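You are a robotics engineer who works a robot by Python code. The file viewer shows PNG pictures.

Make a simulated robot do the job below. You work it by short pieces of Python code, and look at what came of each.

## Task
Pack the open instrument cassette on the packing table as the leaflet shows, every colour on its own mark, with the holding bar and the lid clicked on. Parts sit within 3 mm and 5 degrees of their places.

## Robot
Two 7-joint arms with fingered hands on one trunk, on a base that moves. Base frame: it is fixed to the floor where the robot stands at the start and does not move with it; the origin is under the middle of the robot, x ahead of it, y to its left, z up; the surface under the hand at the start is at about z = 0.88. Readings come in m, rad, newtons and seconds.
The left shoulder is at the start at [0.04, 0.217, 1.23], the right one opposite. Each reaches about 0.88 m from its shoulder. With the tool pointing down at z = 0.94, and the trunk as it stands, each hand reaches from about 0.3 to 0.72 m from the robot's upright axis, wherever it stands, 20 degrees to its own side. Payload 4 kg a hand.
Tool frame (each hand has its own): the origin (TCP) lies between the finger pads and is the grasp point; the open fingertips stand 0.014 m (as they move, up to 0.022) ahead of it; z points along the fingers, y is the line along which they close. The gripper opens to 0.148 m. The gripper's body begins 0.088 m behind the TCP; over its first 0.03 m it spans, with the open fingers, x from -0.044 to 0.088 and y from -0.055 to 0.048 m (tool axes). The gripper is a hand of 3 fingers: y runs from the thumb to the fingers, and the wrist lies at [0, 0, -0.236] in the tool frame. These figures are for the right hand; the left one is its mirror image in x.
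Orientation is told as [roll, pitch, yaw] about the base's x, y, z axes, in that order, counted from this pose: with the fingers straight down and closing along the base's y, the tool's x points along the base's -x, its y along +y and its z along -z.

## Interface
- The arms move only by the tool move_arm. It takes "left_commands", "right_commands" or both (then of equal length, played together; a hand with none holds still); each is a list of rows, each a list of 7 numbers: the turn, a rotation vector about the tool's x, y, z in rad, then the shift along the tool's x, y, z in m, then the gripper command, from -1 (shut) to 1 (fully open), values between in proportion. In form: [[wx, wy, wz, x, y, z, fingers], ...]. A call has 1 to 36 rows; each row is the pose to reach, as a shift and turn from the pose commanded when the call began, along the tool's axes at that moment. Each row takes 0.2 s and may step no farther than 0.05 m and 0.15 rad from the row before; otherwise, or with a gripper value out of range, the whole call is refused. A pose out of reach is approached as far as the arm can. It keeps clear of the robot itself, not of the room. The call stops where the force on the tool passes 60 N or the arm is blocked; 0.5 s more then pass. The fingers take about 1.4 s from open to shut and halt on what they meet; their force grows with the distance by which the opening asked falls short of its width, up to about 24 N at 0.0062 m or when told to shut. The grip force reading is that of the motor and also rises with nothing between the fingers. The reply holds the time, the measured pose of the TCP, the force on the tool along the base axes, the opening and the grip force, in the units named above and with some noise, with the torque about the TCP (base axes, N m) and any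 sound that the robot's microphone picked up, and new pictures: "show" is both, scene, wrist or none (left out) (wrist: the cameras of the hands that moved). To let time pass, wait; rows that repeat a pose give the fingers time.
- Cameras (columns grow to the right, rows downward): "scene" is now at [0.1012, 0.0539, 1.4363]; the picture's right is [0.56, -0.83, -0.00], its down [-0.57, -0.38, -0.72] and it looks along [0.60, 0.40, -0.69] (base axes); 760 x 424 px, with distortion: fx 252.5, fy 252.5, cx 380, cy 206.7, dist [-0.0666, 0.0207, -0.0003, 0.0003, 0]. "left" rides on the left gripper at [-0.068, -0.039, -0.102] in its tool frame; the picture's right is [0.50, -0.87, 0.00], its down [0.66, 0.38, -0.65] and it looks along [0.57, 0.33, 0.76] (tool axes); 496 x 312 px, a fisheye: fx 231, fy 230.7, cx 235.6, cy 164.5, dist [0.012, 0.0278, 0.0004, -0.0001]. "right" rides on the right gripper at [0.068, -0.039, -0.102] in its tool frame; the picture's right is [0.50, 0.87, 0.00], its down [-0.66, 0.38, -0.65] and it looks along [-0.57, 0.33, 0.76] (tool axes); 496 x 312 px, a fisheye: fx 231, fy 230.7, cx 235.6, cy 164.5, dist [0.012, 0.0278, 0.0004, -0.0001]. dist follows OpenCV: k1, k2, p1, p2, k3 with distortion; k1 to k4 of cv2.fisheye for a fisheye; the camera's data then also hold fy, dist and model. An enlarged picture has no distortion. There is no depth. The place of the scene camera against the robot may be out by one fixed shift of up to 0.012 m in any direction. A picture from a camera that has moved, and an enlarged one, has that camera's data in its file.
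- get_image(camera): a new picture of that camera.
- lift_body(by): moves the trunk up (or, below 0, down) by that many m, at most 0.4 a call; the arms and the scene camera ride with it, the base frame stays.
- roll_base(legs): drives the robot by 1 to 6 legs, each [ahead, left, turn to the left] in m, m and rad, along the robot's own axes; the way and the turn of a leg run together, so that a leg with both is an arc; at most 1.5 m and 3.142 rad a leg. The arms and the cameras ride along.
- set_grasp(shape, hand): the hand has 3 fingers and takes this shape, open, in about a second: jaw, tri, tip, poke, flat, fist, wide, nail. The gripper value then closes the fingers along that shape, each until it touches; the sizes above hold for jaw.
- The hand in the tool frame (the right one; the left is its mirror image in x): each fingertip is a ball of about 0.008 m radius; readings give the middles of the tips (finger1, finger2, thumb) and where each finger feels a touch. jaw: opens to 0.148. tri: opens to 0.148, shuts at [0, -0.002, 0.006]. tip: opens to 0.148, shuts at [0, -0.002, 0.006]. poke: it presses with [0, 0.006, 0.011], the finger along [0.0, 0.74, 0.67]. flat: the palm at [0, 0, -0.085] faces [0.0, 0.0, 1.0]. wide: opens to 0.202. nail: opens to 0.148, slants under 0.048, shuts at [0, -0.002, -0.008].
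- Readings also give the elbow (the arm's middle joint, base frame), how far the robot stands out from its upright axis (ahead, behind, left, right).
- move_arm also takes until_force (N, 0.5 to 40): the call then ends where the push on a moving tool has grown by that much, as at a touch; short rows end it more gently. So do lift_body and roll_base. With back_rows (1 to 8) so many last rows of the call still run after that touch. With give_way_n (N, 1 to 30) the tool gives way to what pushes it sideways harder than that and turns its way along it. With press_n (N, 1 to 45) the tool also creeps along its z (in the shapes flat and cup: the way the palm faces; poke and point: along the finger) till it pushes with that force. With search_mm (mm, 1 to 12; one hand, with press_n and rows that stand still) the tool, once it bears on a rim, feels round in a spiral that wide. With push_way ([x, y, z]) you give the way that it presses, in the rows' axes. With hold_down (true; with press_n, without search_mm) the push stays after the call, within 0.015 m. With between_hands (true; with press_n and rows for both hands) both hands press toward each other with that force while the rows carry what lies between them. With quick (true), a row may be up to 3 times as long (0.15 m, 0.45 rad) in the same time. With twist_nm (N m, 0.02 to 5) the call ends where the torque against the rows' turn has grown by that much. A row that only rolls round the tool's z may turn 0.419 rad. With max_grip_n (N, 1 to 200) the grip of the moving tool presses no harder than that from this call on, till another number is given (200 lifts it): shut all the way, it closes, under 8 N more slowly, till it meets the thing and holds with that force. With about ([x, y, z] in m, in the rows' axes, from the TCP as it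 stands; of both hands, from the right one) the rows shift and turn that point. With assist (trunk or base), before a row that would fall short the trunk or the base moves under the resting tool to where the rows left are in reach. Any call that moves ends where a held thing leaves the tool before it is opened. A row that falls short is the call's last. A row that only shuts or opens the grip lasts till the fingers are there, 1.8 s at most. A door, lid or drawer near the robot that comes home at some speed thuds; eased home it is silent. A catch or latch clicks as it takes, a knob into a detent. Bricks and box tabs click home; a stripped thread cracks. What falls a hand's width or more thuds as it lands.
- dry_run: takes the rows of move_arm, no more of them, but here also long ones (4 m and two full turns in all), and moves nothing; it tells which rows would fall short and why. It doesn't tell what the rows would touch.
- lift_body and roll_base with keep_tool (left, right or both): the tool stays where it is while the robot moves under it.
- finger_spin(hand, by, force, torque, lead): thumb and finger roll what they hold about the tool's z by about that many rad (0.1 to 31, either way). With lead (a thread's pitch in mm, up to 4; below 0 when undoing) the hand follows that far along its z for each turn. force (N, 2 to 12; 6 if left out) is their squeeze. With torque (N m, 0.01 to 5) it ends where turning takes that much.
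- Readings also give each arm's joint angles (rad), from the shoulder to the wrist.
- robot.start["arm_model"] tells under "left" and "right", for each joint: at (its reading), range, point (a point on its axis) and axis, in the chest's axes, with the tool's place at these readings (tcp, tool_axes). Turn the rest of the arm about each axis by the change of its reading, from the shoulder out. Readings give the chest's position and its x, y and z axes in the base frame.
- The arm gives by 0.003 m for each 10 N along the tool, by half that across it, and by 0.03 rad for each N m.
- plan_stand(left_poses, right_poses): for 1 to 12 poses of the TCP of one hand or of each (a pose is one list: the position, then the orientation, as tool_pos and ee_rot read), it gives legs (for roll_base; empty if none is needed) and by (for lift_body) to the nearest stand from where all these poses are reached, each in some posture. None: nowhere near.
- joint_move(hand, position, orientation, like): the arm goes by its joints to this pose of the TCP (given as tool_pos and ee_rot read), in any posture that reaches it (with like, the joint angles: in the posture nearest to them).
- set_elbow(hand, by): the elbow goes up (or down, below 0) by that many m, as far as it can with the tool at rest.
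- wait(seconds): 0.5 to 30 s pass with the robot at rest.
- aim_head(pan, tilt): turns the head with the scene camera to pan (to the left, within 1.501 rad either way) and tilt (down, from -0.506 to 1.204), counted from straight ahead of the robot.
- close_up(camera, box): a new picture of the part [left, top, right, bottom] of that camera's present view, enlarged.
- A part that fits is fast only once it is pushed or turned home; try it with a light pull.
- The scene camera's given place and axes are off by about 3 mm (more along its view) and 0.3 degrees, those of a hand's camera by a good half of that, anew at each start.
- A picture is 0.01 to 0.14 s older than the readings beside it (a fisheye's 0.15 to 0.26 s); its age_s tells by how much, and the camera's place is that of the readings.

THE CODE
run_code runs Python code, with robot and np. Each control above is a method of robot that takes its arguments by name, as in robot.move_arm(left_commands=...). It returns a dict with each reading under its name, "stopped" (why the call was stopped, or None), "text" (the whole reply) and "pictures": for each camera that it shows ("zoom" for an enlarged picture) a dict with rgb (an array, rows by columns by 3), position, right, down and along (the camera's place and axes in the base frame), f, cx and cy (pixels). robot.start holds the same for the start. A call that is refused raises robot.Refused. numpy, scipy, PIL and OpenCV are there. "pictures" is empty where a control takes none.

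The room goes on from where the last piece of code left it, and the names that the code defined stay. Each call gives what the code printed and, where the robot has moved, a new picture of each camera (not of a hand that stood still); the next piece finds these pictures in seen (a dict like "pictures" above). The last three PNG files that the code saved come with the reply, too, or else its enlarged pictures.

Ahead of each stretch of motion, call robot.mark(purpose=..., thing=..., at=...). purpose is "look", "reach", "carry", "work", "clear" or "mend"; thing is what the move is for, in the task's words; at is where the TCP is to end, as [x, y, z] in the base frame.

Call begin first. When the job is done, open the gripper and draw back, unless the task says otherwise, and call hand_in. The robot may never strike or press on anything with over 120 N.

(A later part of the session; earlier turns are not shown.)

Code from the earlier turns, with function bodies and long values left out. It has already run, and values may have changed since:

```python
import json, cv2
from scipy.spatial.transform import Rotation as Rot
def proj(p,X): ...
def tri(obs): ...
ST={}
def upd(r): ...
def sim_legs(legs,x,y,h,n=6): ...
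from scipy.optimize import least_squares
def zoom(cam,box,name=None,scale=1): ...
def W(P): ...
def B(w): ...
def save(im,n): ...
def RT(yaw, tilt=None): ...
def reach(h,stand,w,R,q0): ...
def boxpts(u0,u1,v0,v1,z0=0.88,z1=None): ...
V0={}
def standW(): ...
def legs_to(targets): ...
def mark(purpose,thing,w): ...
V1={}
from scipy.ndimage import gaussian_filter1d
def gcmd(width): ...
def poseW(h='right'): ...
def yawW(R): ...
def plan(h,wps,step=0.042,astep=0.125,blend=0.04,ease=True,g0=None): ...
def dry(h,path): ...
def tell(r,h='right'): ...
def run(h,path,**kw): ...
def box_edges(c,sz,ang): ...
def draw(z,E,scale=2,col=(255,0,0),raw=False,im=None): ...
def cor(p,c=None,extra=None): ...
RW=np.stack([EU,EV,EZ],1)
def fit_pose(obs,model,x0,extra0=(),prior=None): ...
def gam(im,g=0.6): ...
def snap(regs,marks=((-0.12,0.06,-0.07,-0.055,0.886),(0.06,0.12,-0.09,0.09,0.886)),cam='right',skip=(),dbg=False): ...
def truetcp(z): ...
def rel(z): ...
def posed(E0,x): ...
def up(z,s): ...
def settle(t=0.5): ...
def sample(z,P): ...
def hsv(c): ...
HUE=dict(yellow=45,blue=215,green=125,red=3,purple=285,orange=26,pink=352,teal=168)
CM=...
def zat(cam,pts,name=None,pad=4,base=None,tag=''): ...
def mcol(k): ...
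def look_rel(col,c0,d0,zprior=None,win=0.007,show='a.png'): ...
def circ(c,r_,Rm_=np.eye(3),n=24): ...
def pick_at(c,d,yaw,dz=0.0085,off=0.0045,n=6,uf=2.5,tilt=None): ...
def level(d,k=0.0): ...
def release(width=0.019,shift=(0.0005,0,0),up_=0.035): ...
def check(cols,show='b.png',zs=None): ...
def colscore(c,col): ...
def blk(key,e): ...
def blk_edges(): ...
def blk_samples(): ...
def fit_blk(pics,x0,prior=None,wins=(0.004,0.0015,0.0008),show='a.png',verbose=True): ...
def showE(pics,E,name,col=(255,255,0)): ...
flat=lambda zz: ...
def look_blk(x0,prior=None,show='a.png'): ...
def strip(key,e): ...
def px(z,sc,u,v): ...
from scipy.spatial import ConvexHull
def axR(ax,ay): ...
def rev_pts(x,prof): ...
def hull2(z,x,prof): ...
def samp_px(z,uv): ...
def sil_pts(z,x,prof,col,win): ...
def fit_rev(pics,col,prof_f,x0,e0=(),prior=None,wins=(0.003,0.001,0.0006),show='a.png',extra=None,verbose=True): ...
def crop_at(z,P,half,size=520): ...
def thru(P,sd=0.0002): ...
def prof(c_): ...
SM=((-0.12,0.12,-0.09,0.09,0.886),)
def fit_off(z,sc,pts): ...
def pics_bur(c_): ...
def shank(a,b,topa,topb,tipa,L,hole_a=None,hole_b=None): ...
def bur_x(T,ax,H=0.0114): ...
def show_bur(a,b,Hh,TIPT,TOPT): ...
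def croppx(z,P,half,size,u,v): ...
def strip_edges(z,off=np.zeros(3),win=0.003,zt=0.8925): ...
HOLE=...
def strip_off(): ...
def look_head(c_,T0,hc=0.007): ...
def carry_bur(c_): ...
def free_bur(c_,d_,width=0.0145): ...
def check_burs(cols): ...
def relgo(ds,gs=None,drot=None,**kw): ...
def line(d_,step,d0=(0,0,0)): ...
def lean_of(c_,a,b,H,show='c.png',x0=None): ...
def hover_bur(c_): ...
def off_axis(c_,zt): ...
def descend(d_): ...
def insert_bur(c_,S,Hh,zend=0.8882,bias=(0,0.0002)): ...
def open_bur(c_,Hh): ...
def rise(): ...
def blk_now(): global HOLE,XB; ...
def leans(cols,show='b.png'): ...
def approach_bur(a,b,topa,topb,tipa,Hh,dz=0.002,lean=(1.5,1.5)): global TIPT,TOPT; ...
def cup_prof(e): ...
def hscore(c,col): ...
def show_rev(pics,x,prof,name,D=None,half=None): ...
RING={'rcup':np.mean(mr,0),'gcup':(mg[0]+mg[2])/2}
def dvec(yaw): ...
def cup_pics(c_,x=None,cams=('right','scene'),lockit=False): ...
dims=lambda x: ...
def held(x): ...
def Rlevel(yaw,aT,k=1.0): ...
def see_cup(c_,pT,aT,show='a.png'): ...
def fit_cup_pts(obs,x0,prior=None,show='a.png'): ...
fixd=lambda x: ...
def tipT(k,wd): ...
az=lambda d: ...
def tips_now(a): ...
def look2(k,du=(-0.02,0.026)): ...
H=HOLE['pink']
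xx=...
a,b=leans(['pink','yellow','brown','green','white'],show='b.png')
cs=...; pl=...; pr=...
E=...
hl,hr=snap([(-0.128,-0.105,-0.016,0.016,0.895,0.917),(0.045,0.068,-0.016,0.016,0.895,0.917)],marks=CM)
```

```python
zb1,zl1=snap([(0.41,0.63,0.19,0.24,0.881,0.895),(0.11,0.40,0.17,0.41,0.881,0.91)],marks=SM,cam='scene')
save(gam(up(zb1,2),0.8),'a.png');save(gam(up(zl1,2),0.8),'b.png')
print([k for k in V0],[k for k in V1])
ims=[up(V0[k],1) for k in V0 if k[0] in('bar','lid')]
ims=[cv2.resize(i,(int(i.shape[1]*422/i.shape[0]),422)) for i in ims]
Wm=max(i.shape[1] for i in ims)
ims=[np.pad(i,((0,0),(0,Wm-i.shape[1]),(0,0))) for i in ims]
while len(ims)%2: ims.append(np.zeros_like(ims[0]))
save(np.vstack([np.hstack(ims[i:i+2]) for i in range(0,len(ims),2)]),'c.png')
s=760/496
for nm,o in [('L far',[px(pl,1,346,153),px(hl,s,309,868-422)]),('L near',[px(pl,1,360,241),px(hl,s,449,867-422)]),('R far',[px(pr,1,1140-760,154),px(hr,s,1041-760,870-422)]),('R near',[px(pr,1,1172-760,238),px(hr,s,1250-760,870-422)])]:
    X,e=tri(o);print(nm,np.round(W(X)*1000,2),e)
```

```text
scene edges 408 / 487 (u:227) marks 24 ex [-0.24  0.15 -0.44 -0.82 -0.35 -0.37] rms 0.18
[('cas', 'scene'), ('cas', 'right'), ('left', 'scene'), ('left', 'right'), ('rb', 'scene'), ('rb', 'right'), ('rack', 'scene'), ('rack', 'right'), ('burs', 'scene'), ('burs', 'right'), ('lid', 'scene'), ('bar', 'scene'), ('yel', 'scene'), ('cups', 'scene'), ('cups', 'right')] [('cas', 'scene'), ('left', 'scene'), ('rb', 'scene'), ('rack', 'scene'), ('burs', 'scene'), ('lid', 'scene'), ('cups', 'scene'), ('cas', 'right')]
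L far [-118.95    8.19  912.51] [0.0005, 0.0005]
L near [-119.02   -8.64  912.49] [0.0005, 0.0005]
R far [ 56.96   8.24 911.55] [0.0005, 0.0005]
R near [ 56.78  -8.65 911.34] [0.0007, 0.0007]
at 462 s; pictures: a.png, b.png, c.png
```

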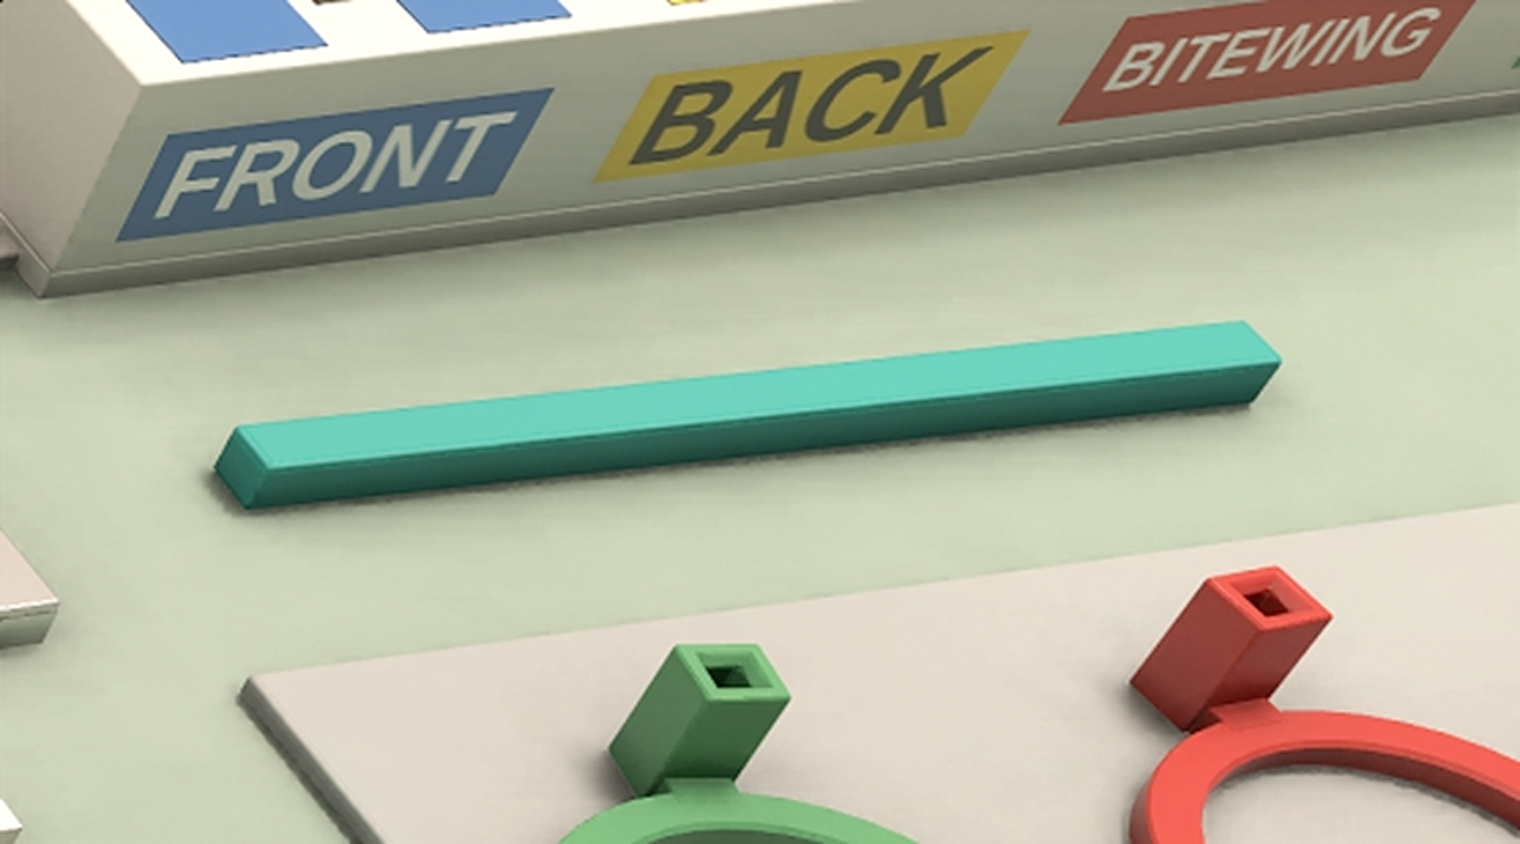

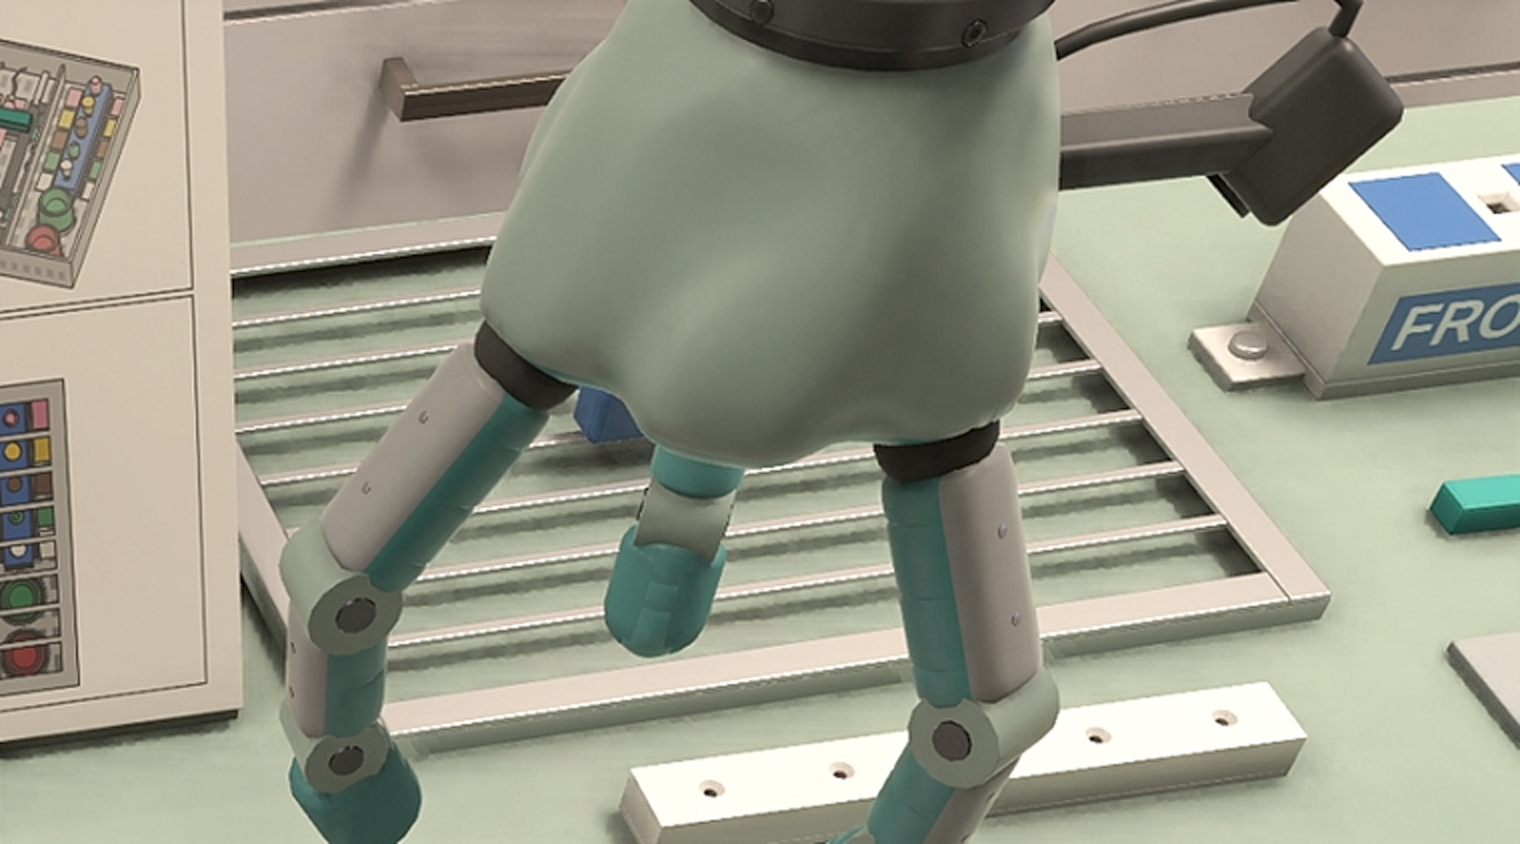

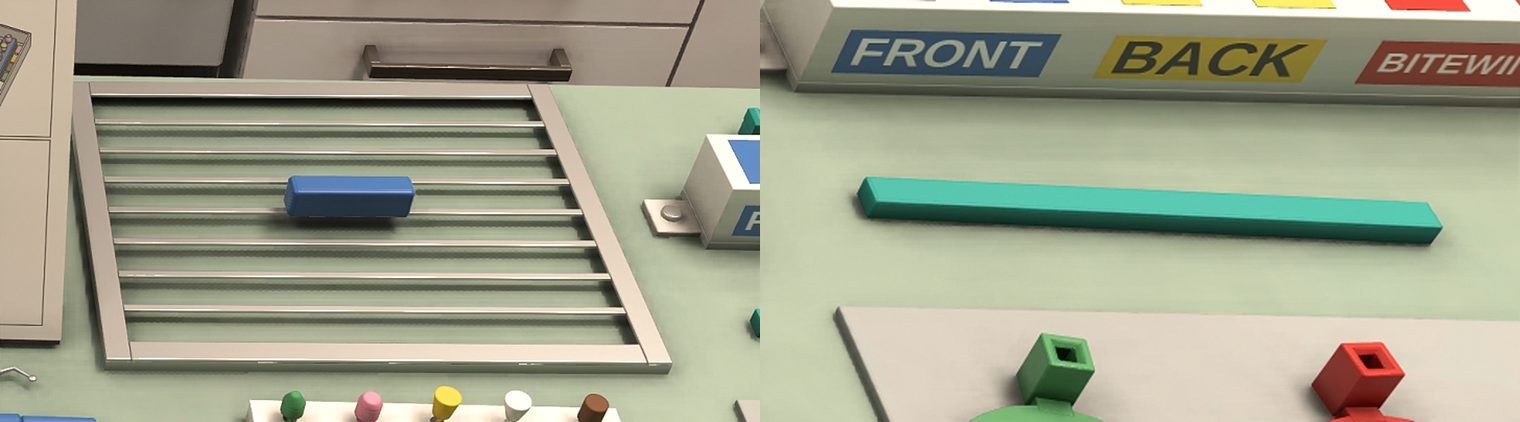

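```python
def barm(key,e): 
    return np.array([key[0]*e[0]/2,key[1]*e[1]/2,key[2]*e[2]])
vb=V0['bar','scene']
obs=[(zb1,2,239,426,(-1,1,1)),(zb1,2,268,471,(-1,-1,1)),(zb1,2,1243,320,(1,1,1)),(zb1,2,1282,362,(1,-1,1)),(zb1,2,247,509,(-1,-1,0)),(zb1,2,1251,403,(1,-1,0)),(zb1,2,214,467,(-1,1,0))]
xbar=fit_pose(obs,barm,[0.52,0.215,0.881,0,0,0],(0.18,0.012,0.008),prior=flat(0.881))
obs2=[(vb,1,108,177,(-1,1,1)),(vb,1,120,206,(-1,-1,1)),(vb,1,668,202,(1,1,1)),(vb,1,682,227,(1,-1,1)),(vb,1,108,218,(-1,-1,0)),(vb,1,671,243,(1,-1,0))]
xbar2=fit_pose(obs2,barm,[0.52,0.215,0.881,0,0,0],(0.18,0.012,0.008),prior=flat(0.881))
print(standW(),ST['chest position'],ST['right_joint angles'],ST['trunk travel left (down, up)'],poseW('left')[0] if 1 else '')
q0=np.array(ST['right_joint angles'])
for st in [(0.2,-0.41,30),(0.2,-0.415,25),(0.17,-0.415,30),(0.22,-0.415,35)]:
    print(st)
    for nm,w,yw in [('bar',[0.52,0.215,0.895],-90),('bar',[0.52,0.215,0.895],90),('cas',[-0.03,0,0.92],-90),('cas',[-0.03,0,0.92],90),('lid',[0.25,0.29,0.91],-90),('lid',[0.25,0.29,0.91],90),('lidup',[0.25,0.25,0.99],90),('lidup',[0.25,0.25,0.99],-90)]:
        q,ep,er,mg=reach('right',(st[0],st[1],np.radians(st[2]),1.19),w,RT(yw),q0);print('  ',nm,yw,np.round([ep,er,mg],3),np.round(q,2))
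```

```text
pos [522.04 218.85 881.  ] deg [ 0.   -0.   -1.94] extra [178.73  11.06   7.91] | sd [0.36 0.34 0.1 ] [0.03 0.03 0.17]
  res [-1.   0.2  0.7 -1.  -0.5  0.5  0.1 -0.2 -0.   0.2  0.3 -0.2  0.1  0.2  0.   0.  -0. ]
pos [521.07 219.23 881.  ] deg [ 0.    0.   -1.82] extra [178.25  11.1    7.69] | sd [0.4  0.46 0.1 ] [0.03 0.03 0.19]
  res [-0.1  0.6 -1.2 -3.  -0.9 -0.   0.8 -0.   1.8  0.4  0.   0.1  0.   0.   0. ]
(np.float64(-0.135247291433493), np.float64(-0.43744141351067406), np.float64(0.15101926138870514)) [1.2557, 0.258, 1.1765] [1.496, 1.04, -1.339, 1.841, 2.334, -2.164, -0.904] [-0.351, 0.155] [-0.6963 -0.1494  1.1723]
(0.2, -0.41, 30)
   bar -90 [0.    0.    0.812] [ 0.94  1.45 -1.05  1.54  2.05 -1.77  1.14]
   bar 90 [0.    0.    0.817] [ 0.81  1.44 -0.9   1.54  2.05 -1.8  -1.99]
   cas -90 [0.    0.    0.568] [ 1.65  0.22 -1.8   1.66  2.12 -1.62  2.43]
   cas 90 [0.    0.    0.639] [ 1.53  0.24 -1.63  1.66  2.1  -1.83 -0.61]
   lid -90 [0.    0.    0.809] [ 1.39  0.8  -1.37  1.17  2.05 -1.93  1.5 ]
   lid 90 [0.    0.    0.821] [ 1.36  0.8  -1.33  1.17  2.04 -1.96 -1.63]
   lidup 90 [0.    0.    0.599] [ 1.62  0.89 -1.54  1.41  2.26 -2.02 -1.43]
   lidup -90 [0.    0.    0.596] [ 1.65  0.89 -1.59  1.41  2.27 -1.99  1.7 ]
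(0.2, -0.415, 25)
   bar -90 [0.    0.    0.817] [ 1.16  1.3  -1.22  1.45  2.05 -1.83  1.15]
   bar 90 [0.    0.    0.824] [ 1.08  1.29 -1.11  1.45  2.04 -1.87 -1.98]
   cas -90 [0.    0.    0.522] [ 1.61  0.12 -1.75  1.56  2.13 -1.68  2.37]
   cas 90 [0.    0.    0.533] [ 1.51  0.13 -1.61  1.56  2.1  -1.85 -0.69]
   lid -90 [0.    0.    0.848] [ 1.38  0.63 -1.32  1.01  2.01 -1.97  1.43]
   lid 90 [0.    0.    0.864] [ 1.37  0.63 -1.28  1.01  2.   -2.   -1.7 ]
   lidup 90 [0.    0.    0.611] [ 1.6   0.74 -1.51  1.28  2.25 -2.04 -1.48]
   lidup -90 [0.    0.    0.605] [ 1.62  0.74 -1.55  1.28  2.26 -2.01  1.64]
(0.17, -0.415, 30)
   bar -90 [0.    0.    0.803] [ 0.85  1.47 -0.97  1.46  2.06 -1.76  1.04]
   bar 90 [0.    0.    0.814] [ 0.63  1.45 -0.69  1.46  2.05 -1.81 -2.08]
   cas -90 [0.   0.   0.56] [ 1.67  0.3  -1.83  1.76  2.1  -1.59  2.44]
   cas 90 [0.    0.    0.721] [ 1.54  0.32 -1.65  1.76  2.09 -1.81 -0.61]
   lid -90 [0.    0.    0.809] [ 1.38  0.86 -1.36  1.18  2.05 -1.93  1.45]
   lid 90 [0.    0.    0.821] [ 1.35  0.86 -1.31  1.18  2.04 -1.96 -1.68]
   lidup 90 [0.  0.  0.6] [ 1.62  0.95 -1.54  1.42  2.26 -2.03 -1.48]
   lidup -90 [0.    0.    0.597] [ 1.64  0.95 -1.58  1.42  2.27 -2.    1.65]
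(0.22, -0.415, 35)
   bar -90 [0.    0.    0.804] [ 0.48  1.56 -0.67  1.59  2.06 -1.66  1.14]
   bar 90 [0.    0.    0.804] [ 0.41  1.56 -0.59  1.59  2.06 -1.66 -2.  ]
   cas -90 [0.    0.    0.547] [ 1.65  0.28 -1.81  1.66  2.12 -1.62  2.46]
   cas 90 [0.    0.    0.701] [ 1.52  0.3  -1.62  1.66  2.1  -1.83 -0.59]
   lid -90 [0.    0.    0.801] [ 1.38  0.9  -1.38  1.22  2.06 -1.92  1.54]
   lid 90 [0.    0.    0.811] [ 1.35  0.89 -1.33  1.22  2.05 -1.95 -1.59]
   lidup 90 [0.    0.    0.597] [ 1.63  0.98 -1.55  1.45  2.27 -2.02 -1.38]
   lidup -90 [0.    0.    0.594] [ 1.66  0.98 -1.6   1.45  2.27 -1.99  1.74]
at 462 s; pictures: none, as the robot has not moved
```

```python
legs=legs_to([(0.2,-0.417,np.radians(28))]);print(legs,ST['stands out'])
x_,y_,h_=ST['robot x, y, heading']
try:
    P=sim_legs(legs,x_,y_,h_);print(np.round([W([p[0],p[1],0])[:2] for p in np.array(P)[::max(1,len(P)//8)]],3))
except Exception as e: print(e)
```

```text
[[-0.08641701187005771, -0.3262188446956171, 0.3376729291697069]] [0.534, 0.276, 0.587, 0.589]
[[-0.079 -0.442]
 [-0.023 -0.443]
 [ 0.033 -0.441]
 [ 0.089 -0.436]
 [ 0.145 -0.428]
 [ 0.2   -0.417]]
at 462 s; pictures: none, as the robot has not moved
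```

```python
mark('reach','holding bar',[0.519,0.221,0.896])
r=upd(robot.roll_base(legs=legs));tell(r);print(standW(),np.degrees(standW()[2]));settle()
zb2,zl2,zh2=snap([(0.41,0.63,0.19,0.24,0.881,0.895),(0.11,0.40,0.17,0.41,0.881,0.91),(0.21,0.29,0.27,0.31,0.881,0.915)],marks=SM,cam='scene')
E=posed(box_edges([0,0,0.004],[0.179,0.0118,0.008],0),xbar)
save(gam(draw(zb2,E,2,col=(255,0,0)),0.8),'a.png');save(gam(up(zl2,2),0.8),'b.png')
```

```text
t=465.0 stop=None W=[275.9 157.7 978.1] rpy=[ 0.23 -0.06 79.36] F=[-0.1 -0.1 -0.4] T=[-0.01 -0.01  0.  ] w=0.0792 gf=0.0
(np.float64(0.19688875549418489), np.float64(-0.4180183259277143), np.float64(0.5040192613887049)) 28.878176470873843
scene edges 450 / 499 (u:229) marks 23 ex [ 0.25 -1.14 -0.59 -2.3  -0.87 -0.07] rms 0.18
at 465 s; pictures: scene, right, left, a.png, b.png
```

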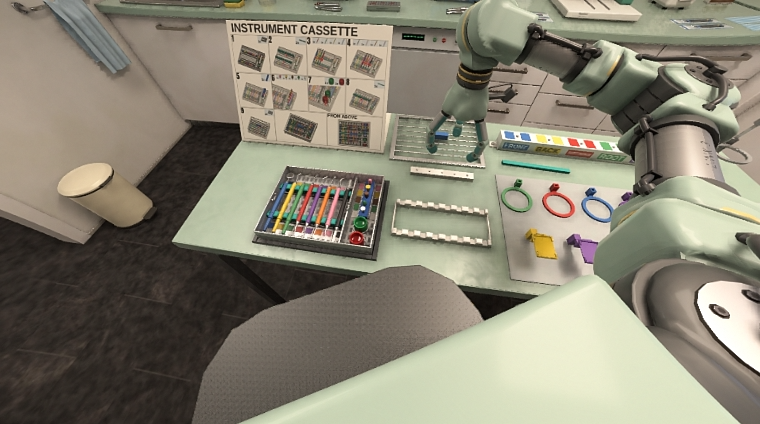

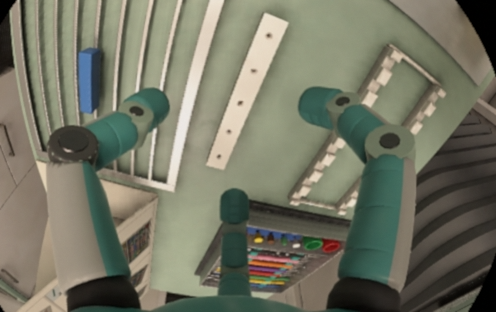

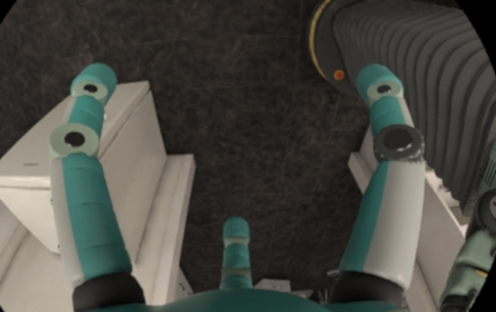

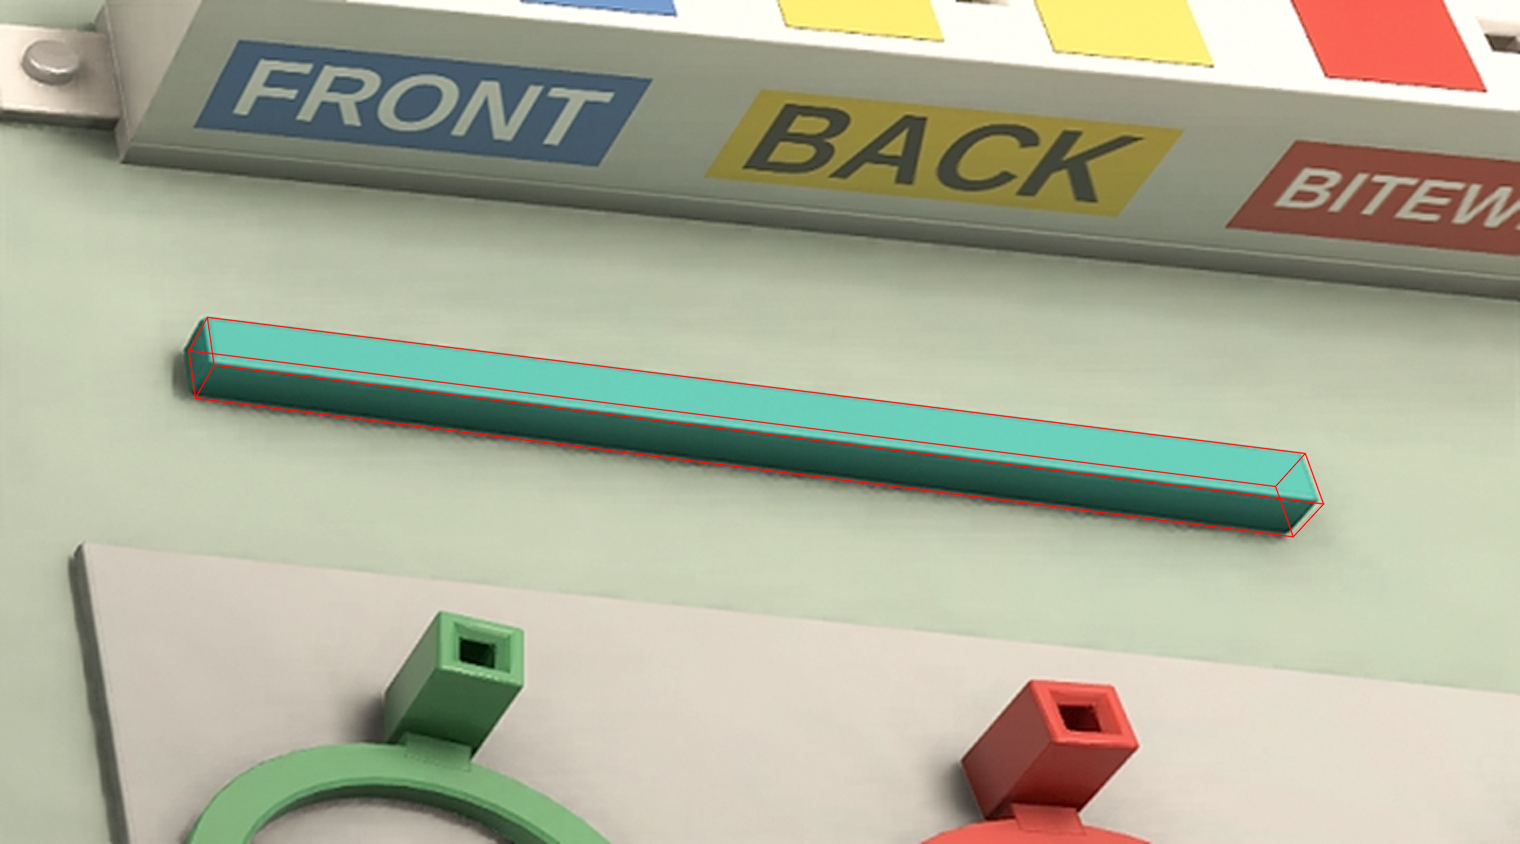

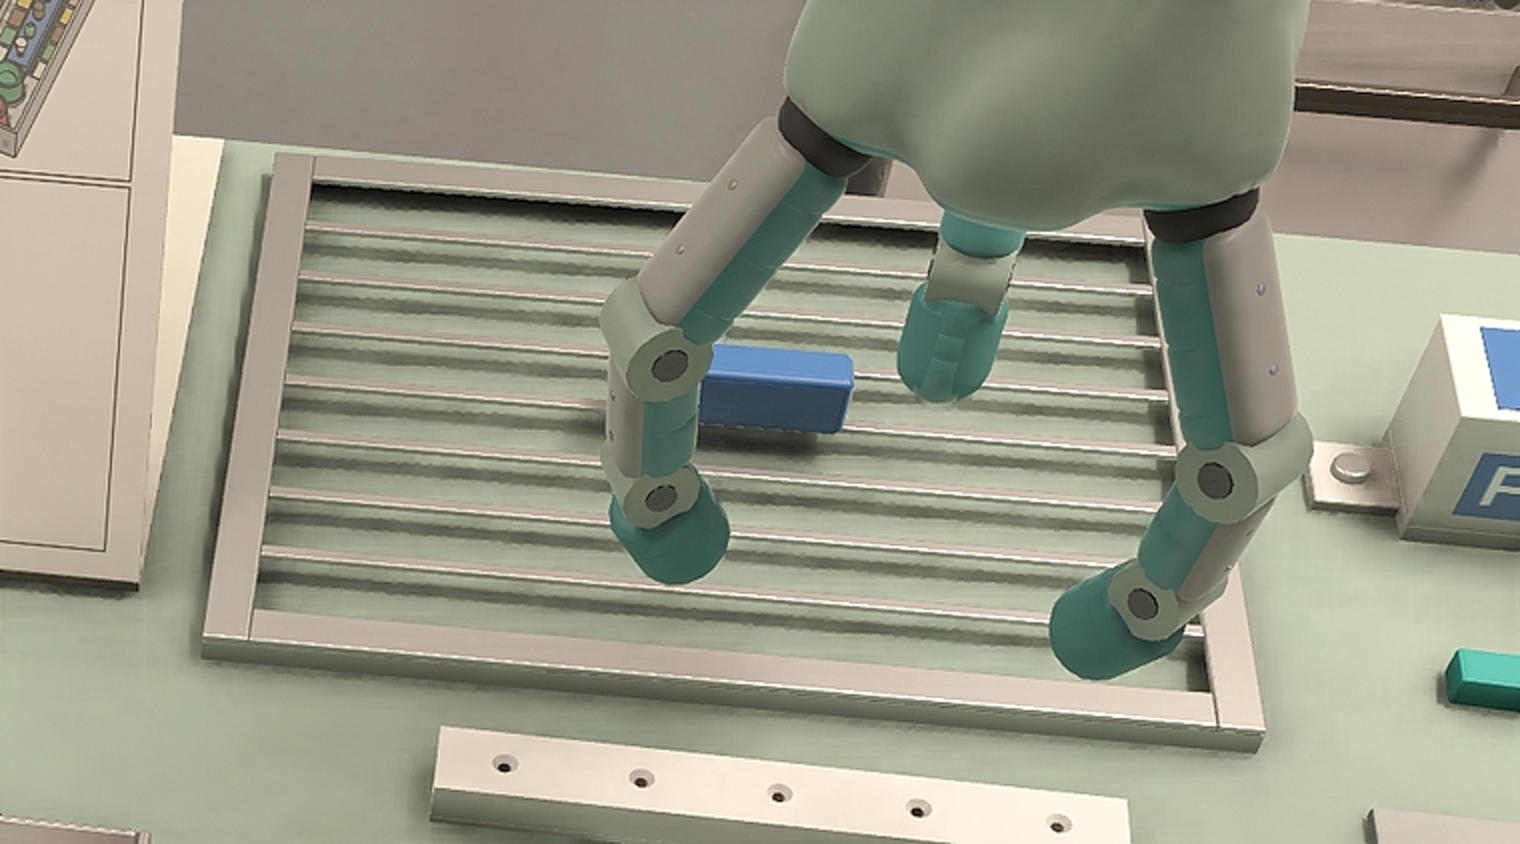

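```python
LH=snap([(0.12,0.38,0.18,0.40,0.881,0.91),(0.21,0.29,0.27,0.31,0.881,0.915),(0.115,0.16,0.18,0.225,0.881,0.895)],marks=CM)
save(gam(up(LH[0],2),0.8),'c.png')
OFF2=np.array([0.003,0.003,-0.0005])
YB=-91.9;Rb=RT(YB)
TB=np.r_[0.5213,0.2189,0.896]+0.0055*az(YB+180)-OFF2
wps=[([0.40,0.18,0.985],RT(-10),gcmd(0.05)),(TB+[-0.008,-0.008,0.06],Rb,gcmd(0.03)),(TB+[0,0,0.028],None,None,0.02)]
path=plan('right',wps);dry('right',path)
r=run('right',path);settle()
print(ST['right_fingertips'])
ab=[rel(zat('right',boxpts(*m))) for m in [(0.425,0.62,0.205,0.235,0.881,0.89),(0.58,0.62,0.205,0.228,0.881,0.89),(0.425,0.465,0.21,0.235,0.881,0.89)]]
E=posed(box_edges([0,0,0.004],[0.179,0.0118,0.008],0),xbar-np.r_[OFF2,0,0,0,0,0,0])
save(draw(ab[0],E,2),'a.png')
b,=snap([(0.47,0.57,0.19,0.25,0.881,0.93)],marks=SM,cam='scene');save(gam(up(b,2),0.8),'b.png')
```

```text
right edges 22 / 27 (u:6) marks 3 ex [-0.99 -2.13 -0.06  0.03 -0.14  0.06] rms 0.12
tcp by marks [275.8  160.59 977.2 ] reading [274.65 158.09 978.7 ]
28 rows; every row is in reach
right 
t=472.2 stop=None W=[519.5 221.  924.4] rpy=[  0.11   0.29 -92.14] F=[-0.7 -0.3 -0.1] T=[ 0.01 -0.01  0.01] w=0.0298 gf=0.1
   | right joints allow a turn about the tool's z of: [1.745, -4.189]
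[[0.0206, 0.0104, 0.0069], [-0.021, 0.012, 0.0063], [-0.0002, -0.0241, 0.0055]]
scene edges 447 / 499 (u:224) marks 23 ex [ 0.18 -1.31 -0.64 -2.59 -0.44 -0.09] rms 0.17
at 473 s; pictures: scene, right, c.png, a.png, b.png
```

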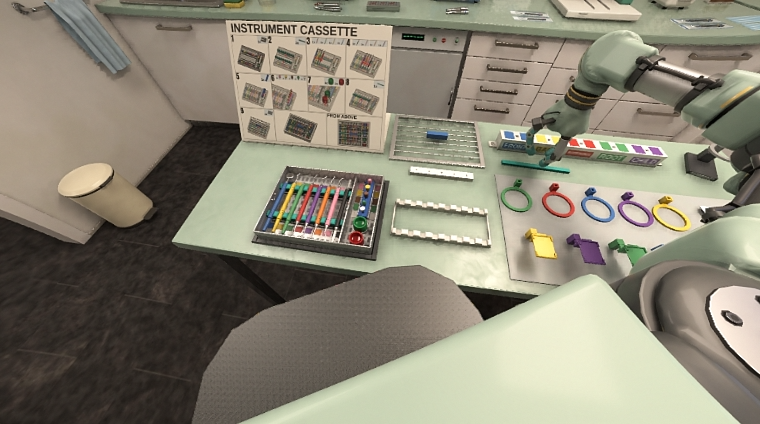

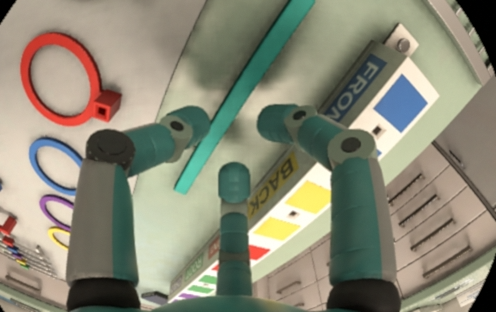

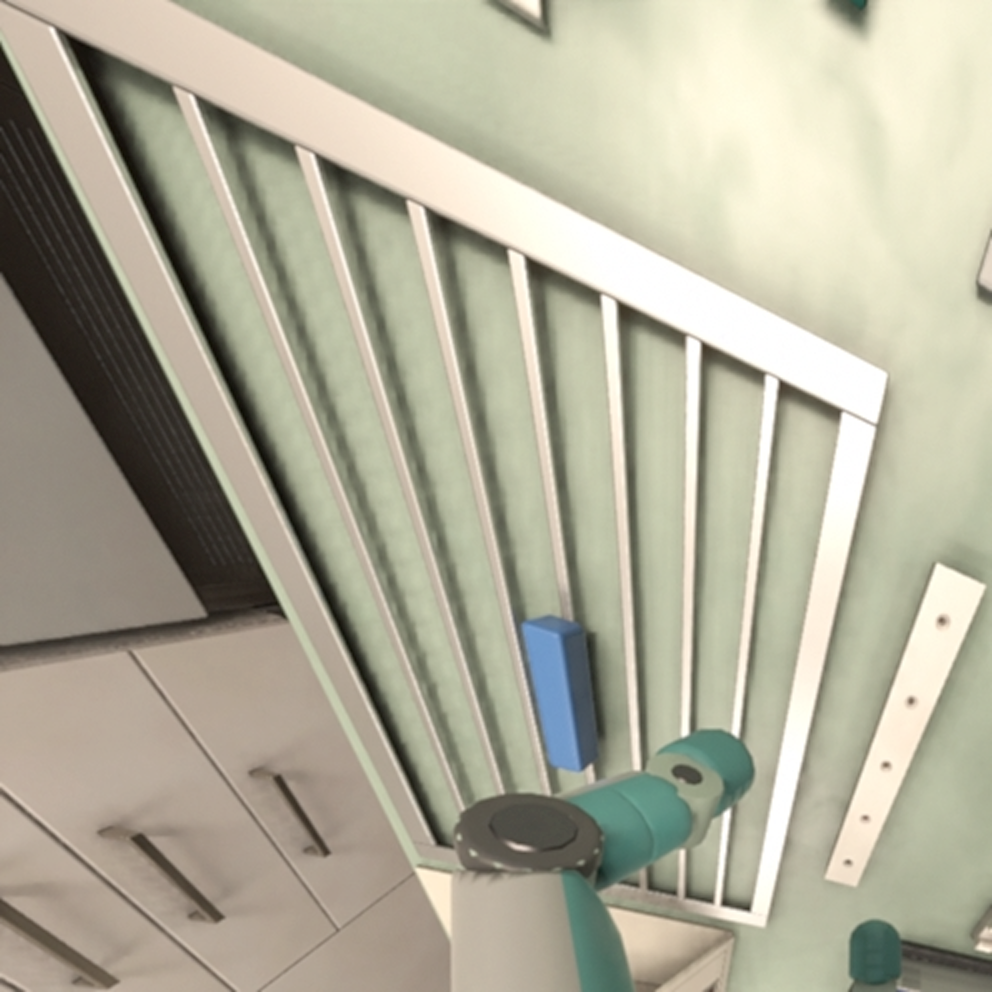

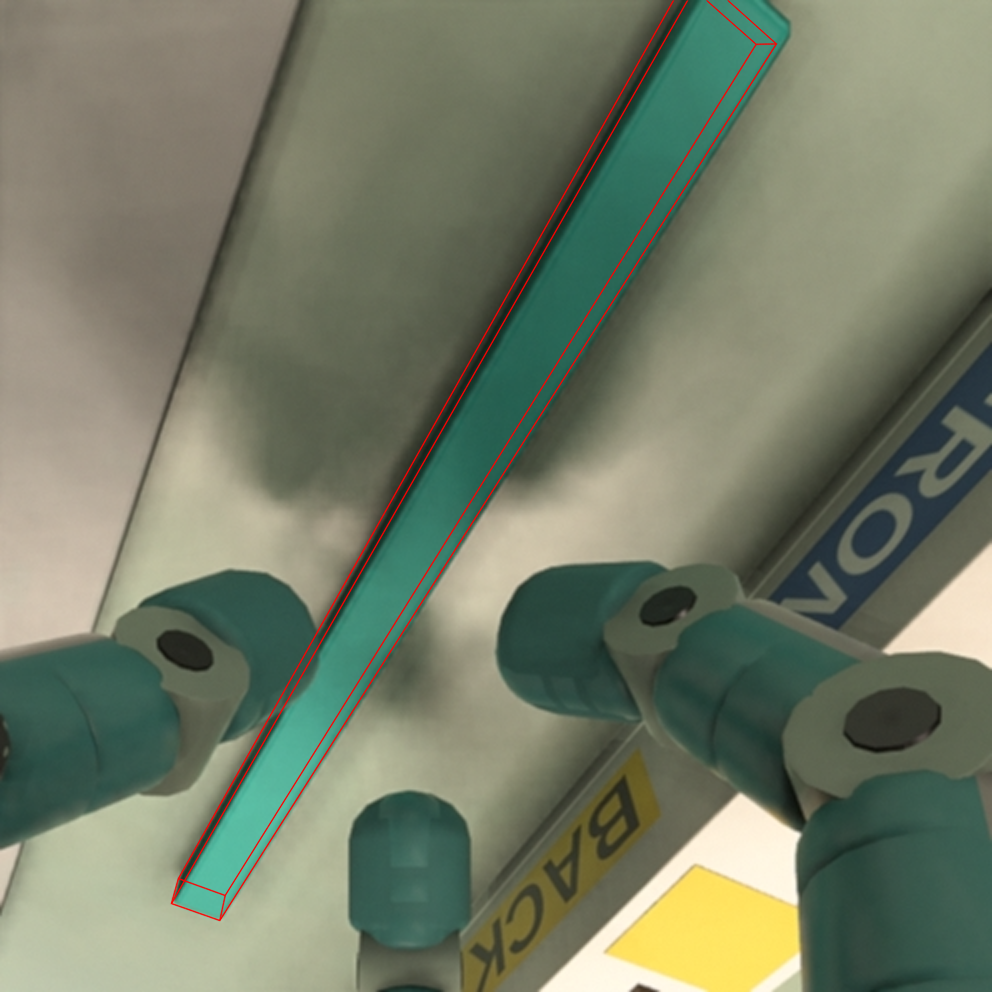

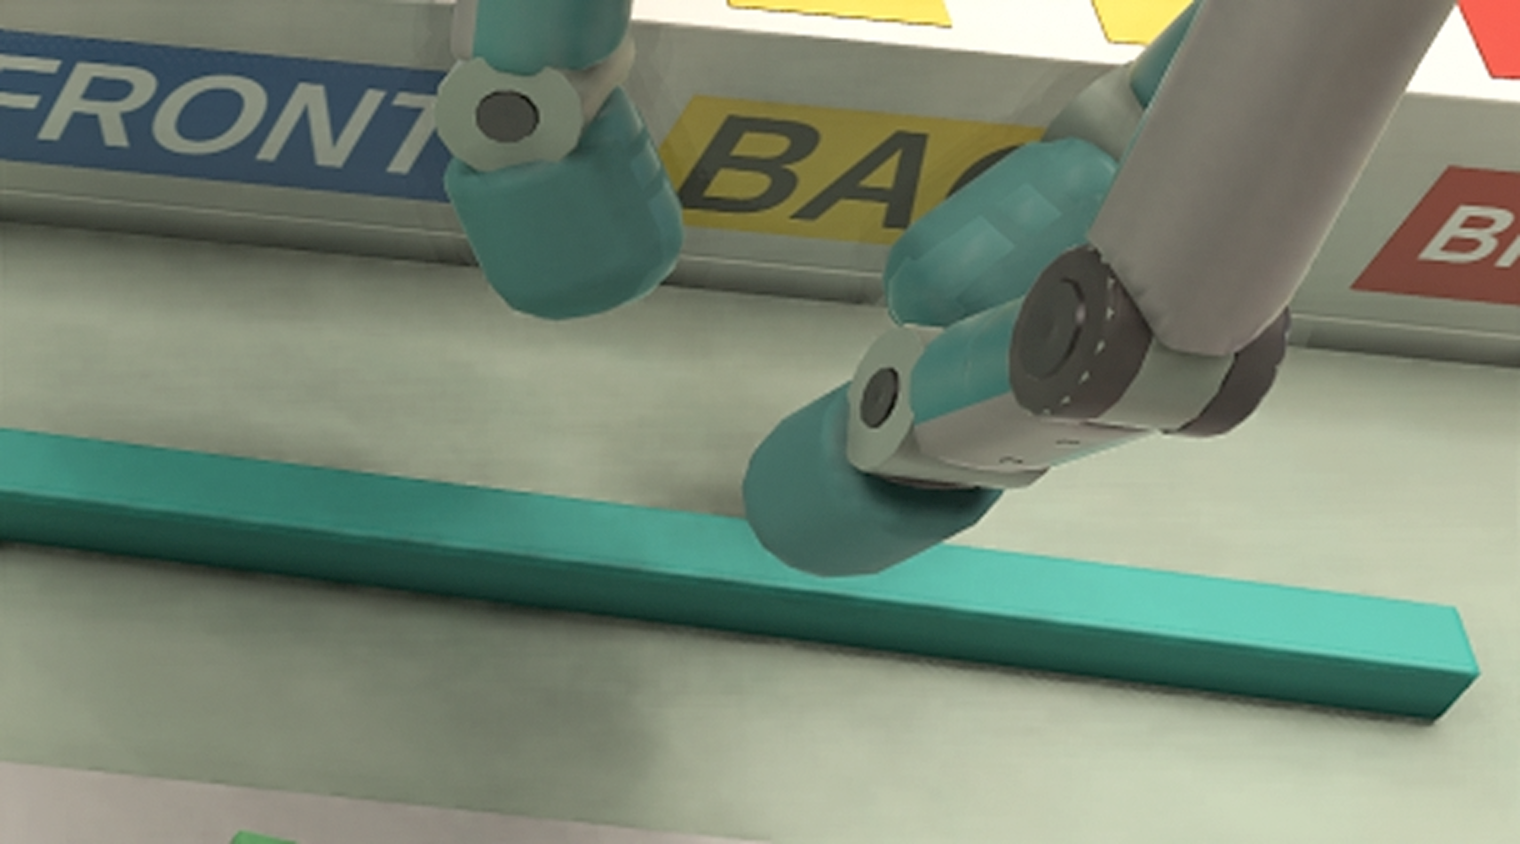

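```python
print(HUE)
save(np.hstack([up(ab[1],1.6),up(ab[2],1.6)]),'a.png')
```

```text
{'yellow': 45, 'blue': 215, 'green': 125, 'red': 3, 'purple': 285, 'orange': 26, 'pink': 352, 'teal': 168, 'brown': 20}
at 473 s; pictures: a.png
```

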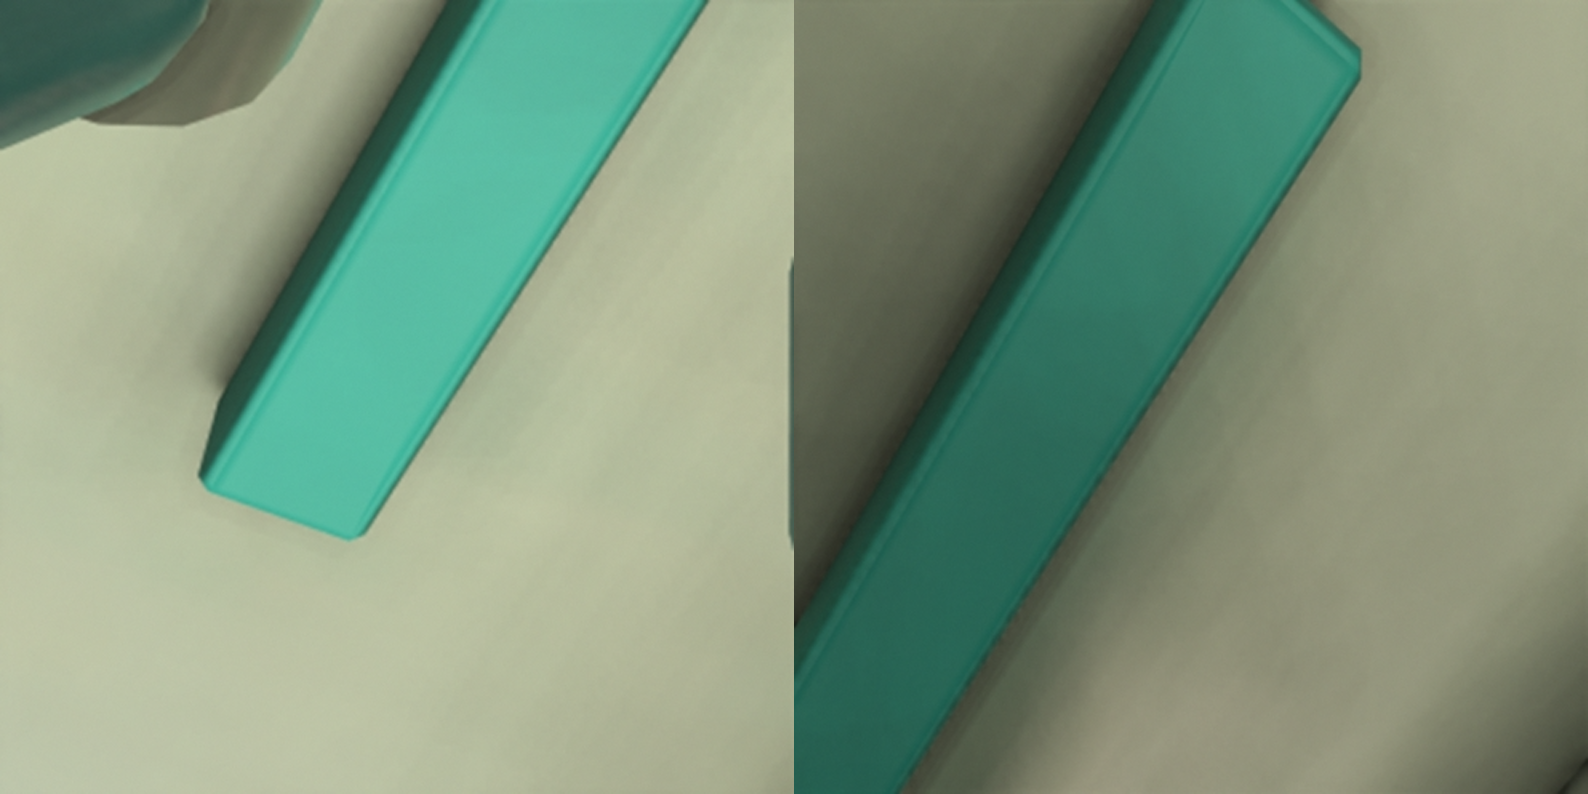

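```python
def cbox(L,Wd,Hh_,ch=0.0007):
    P=[]
    for sx in(-1,1):
        for sy in(-1,1):
            for sz in(-1,1):
                for k in range(3):
                    h=np.array([L/2-ch,Wd/2-ch,Hh_/2-ch]);h[k]+=ch*0.85
                    P.append(h*[sx,sy,sz]+[0,0,Hh_/2])
    return np.array(P)
def tealsc(c):
    h=hsv(np.nan_to_num(c));dh=np.abs((h[:,0]-163+180)%360-180)
    s=np.clip(np.minimum((22-dh)/10+0.5,(h[:,1]-0.33)/0.2+0.5),0,1);s[np.isnan(c[:,0])]=0;return s
def bluesc(c):
    h=hsv(np.nan_to_num(c));dh=np.abs((h[:,0]-215+180)%360-180)
    s=np.clip(np.minimum((22-dh)/10+0.5,(h[:,1]-0.3)/0.2+0.5),0,1);s[np.isnan(c[:,0])]=0;return s
def hullP(z,x,P0):
    P=x[:3]+P0@Rot.from_euler('xyz',x[3:6]).as_matrix().T;Pb=B(P);uv=proj(z['_q'],Pb);h=ConvexHull(uv)
    return uv[h.vertices],h.equations,(Pb[h.vertices]-z['_q']['position'])@z['_q']['along']
def fit_box(pics,x0,dim,score=tealsc,prior=None,wins=(0.003,0.0012,0.0007),free=(0.001,0.0005,0.0005),show='a.png',ch=0.0007,verbose=True,sc_show=None):
    x=np.r_[x0[:6],dim];xi=x.copy()
    for z in pics: z['_q']=cor(z)
    for win in wins:
        D=[]
        for z in pics:
            V,_,dep=hullP(z,x,cbox(*x[6:],ch));out=[];cen=V.mean(0);Hh_,Ww=z['rgb'].shape[:2]
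            if dep.min()<0.01: D.append((np.zeros((0,2)),np.zeros(0)));continue
            for i in range(len(V)):
                p0,p1=V[i],V[(i+1)%len(V)];d0,d1=dep[i],dep[(i+1)%len(V)];Lp=np.linalg.norm(p1-p0);Lm=Lp*(d0+d1)/2/z['f']
                if Lm<0.0018: continue
                t=(p1-p0)/Lp;n=np.array([t[1],-t[0]]);n*=np.sign(n@(p0-cen));N=int(np.clip(Lm/0.002,6,70))
                for s in np.linspace(0.1 if Lm<0.03 else 0.015,0.9 if Lm<0.03 else 0.985,N):
                    p=p0+(p1-p0)*s;mpp=1/((1-s)/d0+s/d1)/z['f']
                    ts=np.arange(-win-0.0005,win+0.0009,0.00005)/mpp;cc=samp_px(z,p+ts[:,None]*n)
                    if np.isnan(cc).any(): continue
                    sc=score(cc)
                    if sc[:6].mean()<0.5 or sc[-5:].mean()>0.3: continue
                    k=np.nonzero(sc<0.5)[0][0]
                    if k>len(ts)-12 or sc[k+4:].mean()>0.25: continue
                    g=np.linalg.norm(gaussian_filter1d(cc,2,axis=0,order=1),axis=1);lo=max(0,k-5);k=lo+np.argmax(g[lo:k+5])
                    out.append(np.r_[p+ts[k]*n,mpp])
            out=np.array(out).reshape(-1,3);D.append((out[:,:2],out[:,2]))
        def f(x):
            res=[]
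            for z,(P,mpp) in zip(pics,D):
                if len(P)==0: continue
                _,eq,_=hullP(z,x,cbox(*x[6:],ch));res+=list((P@eq[:,:2].T+eq[:,2]).max(1)*mpp/(0.0003 if z['cam']=='right' else 0.0005))
            res+=list((x[:3]-xi[:3])/0.005)+list((x[3:6]-xi[3:6])/0.1)+list((x[6:]-xi[6:])/np.array(free))
            if prior is not None: res+=list(prior(x))
            return np.array(res)
        s=least_squares(f,x,x_scale=np.r_[[0.001]*3,0.05,0.01,0.01,[0.001]*3],loss='soft_l1');x=s.x
    sd=np.sqrt(np.diag(np.linalg.pinv(s.jac.T@s.jac)));n=[len(d_[0]) for d_ in D]
    if verbose: print('box',np.round(x[:3]*1000,2),np.round(np.degrees(x[3:6]),2),'dim',np.round(x[6:]*1000,2),'sd',np.round(sd[:3]*1000,2),np.round(np.degrees(sd[3:6]),2),n,'med %.2f'%np.median(np.abs(s.fun[:max(1,sum(n))])))
    if show:
        ims=[]
        for z,(P,_) in zip(pics,D):
            sc=560/z['rgb'].shape[0] if z['cam']=='right' else 1.0;im=gam(up(z,sc),0.8);V,_,_=hullP(z,x,cbox(*x[6:],ch))
            cv2.polylines(im,[np.round(((V+.5)*sc-.5)*16).astype(np.int32)],True,(255,0,0),1,cv2.LINE_AA,4)
            for p in P: cv2.circle(im,tuple(np.round((p+.5)*sc-.5).astype(int)),1,(255,255,0),-1)
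            ims.append(im)
        rows=[]
        for cam in('right','scene'):
            I=[i for i,z in zip(ims,pics) if z['cam']==cam]
            if I: hh=max(i.shape[0] for i in I);rows.append(np.hstack([np.pad(i,((0,hh-i.shape[0]),(0,0),(0,0))) for i in I]))
        ww=max(r_.shape[1] for r_ in rows);save(np.vstack([np.pad(r_,((0,0),(0,ww-r_.shape[1]),(0,0))) for r_ in rows]),show)
    return x
xs=fit_box([zb1,zb2],xbar,(0.179,0.012,0.008),prior=flat(0.881),show='b.png',free=(0.002,0.001,0.001))
xr=fit_box(ab,np.r_[xbar[:3]-OFF2-[0.002,0,0],xbar[3:6]],xs[6:],prior=lambda x:[x[3]/0.005,x[4]/0.005],free=(0.0003,0.0003,0.0003))
tw,Rw=truetcp(ab[0]);print('bar minus tcp',np.round((xr[:3]-tw)*1000,2),'tool',np.round(Rw.T@RW@(xr[:3]-tw)*1000,2),yawW(Rw) if 1 else '')
```

```text
box [521.01 218.42 881.05] [-0.    0.   -1.95] dim [179.63  11.71   9.06] sd [0.16 0.16 0.11] [0.03 0.03 0.06] [164, 164] med 0.20
box [515.89 215.92 883.74] [ 0.01  0.08 -2.14] dim [179.62  11.89   9.05] sd [2.98 0.5  2.65] [0.28 0.25 0.06] [142, 32, 54] med 0.17
bar minus tcp [ -3.45  -5.18 -40.86] tool [ 3.05 -5.39 40.87] -92.14112718005977
at 473 s; pictures: b.png, a.png
```

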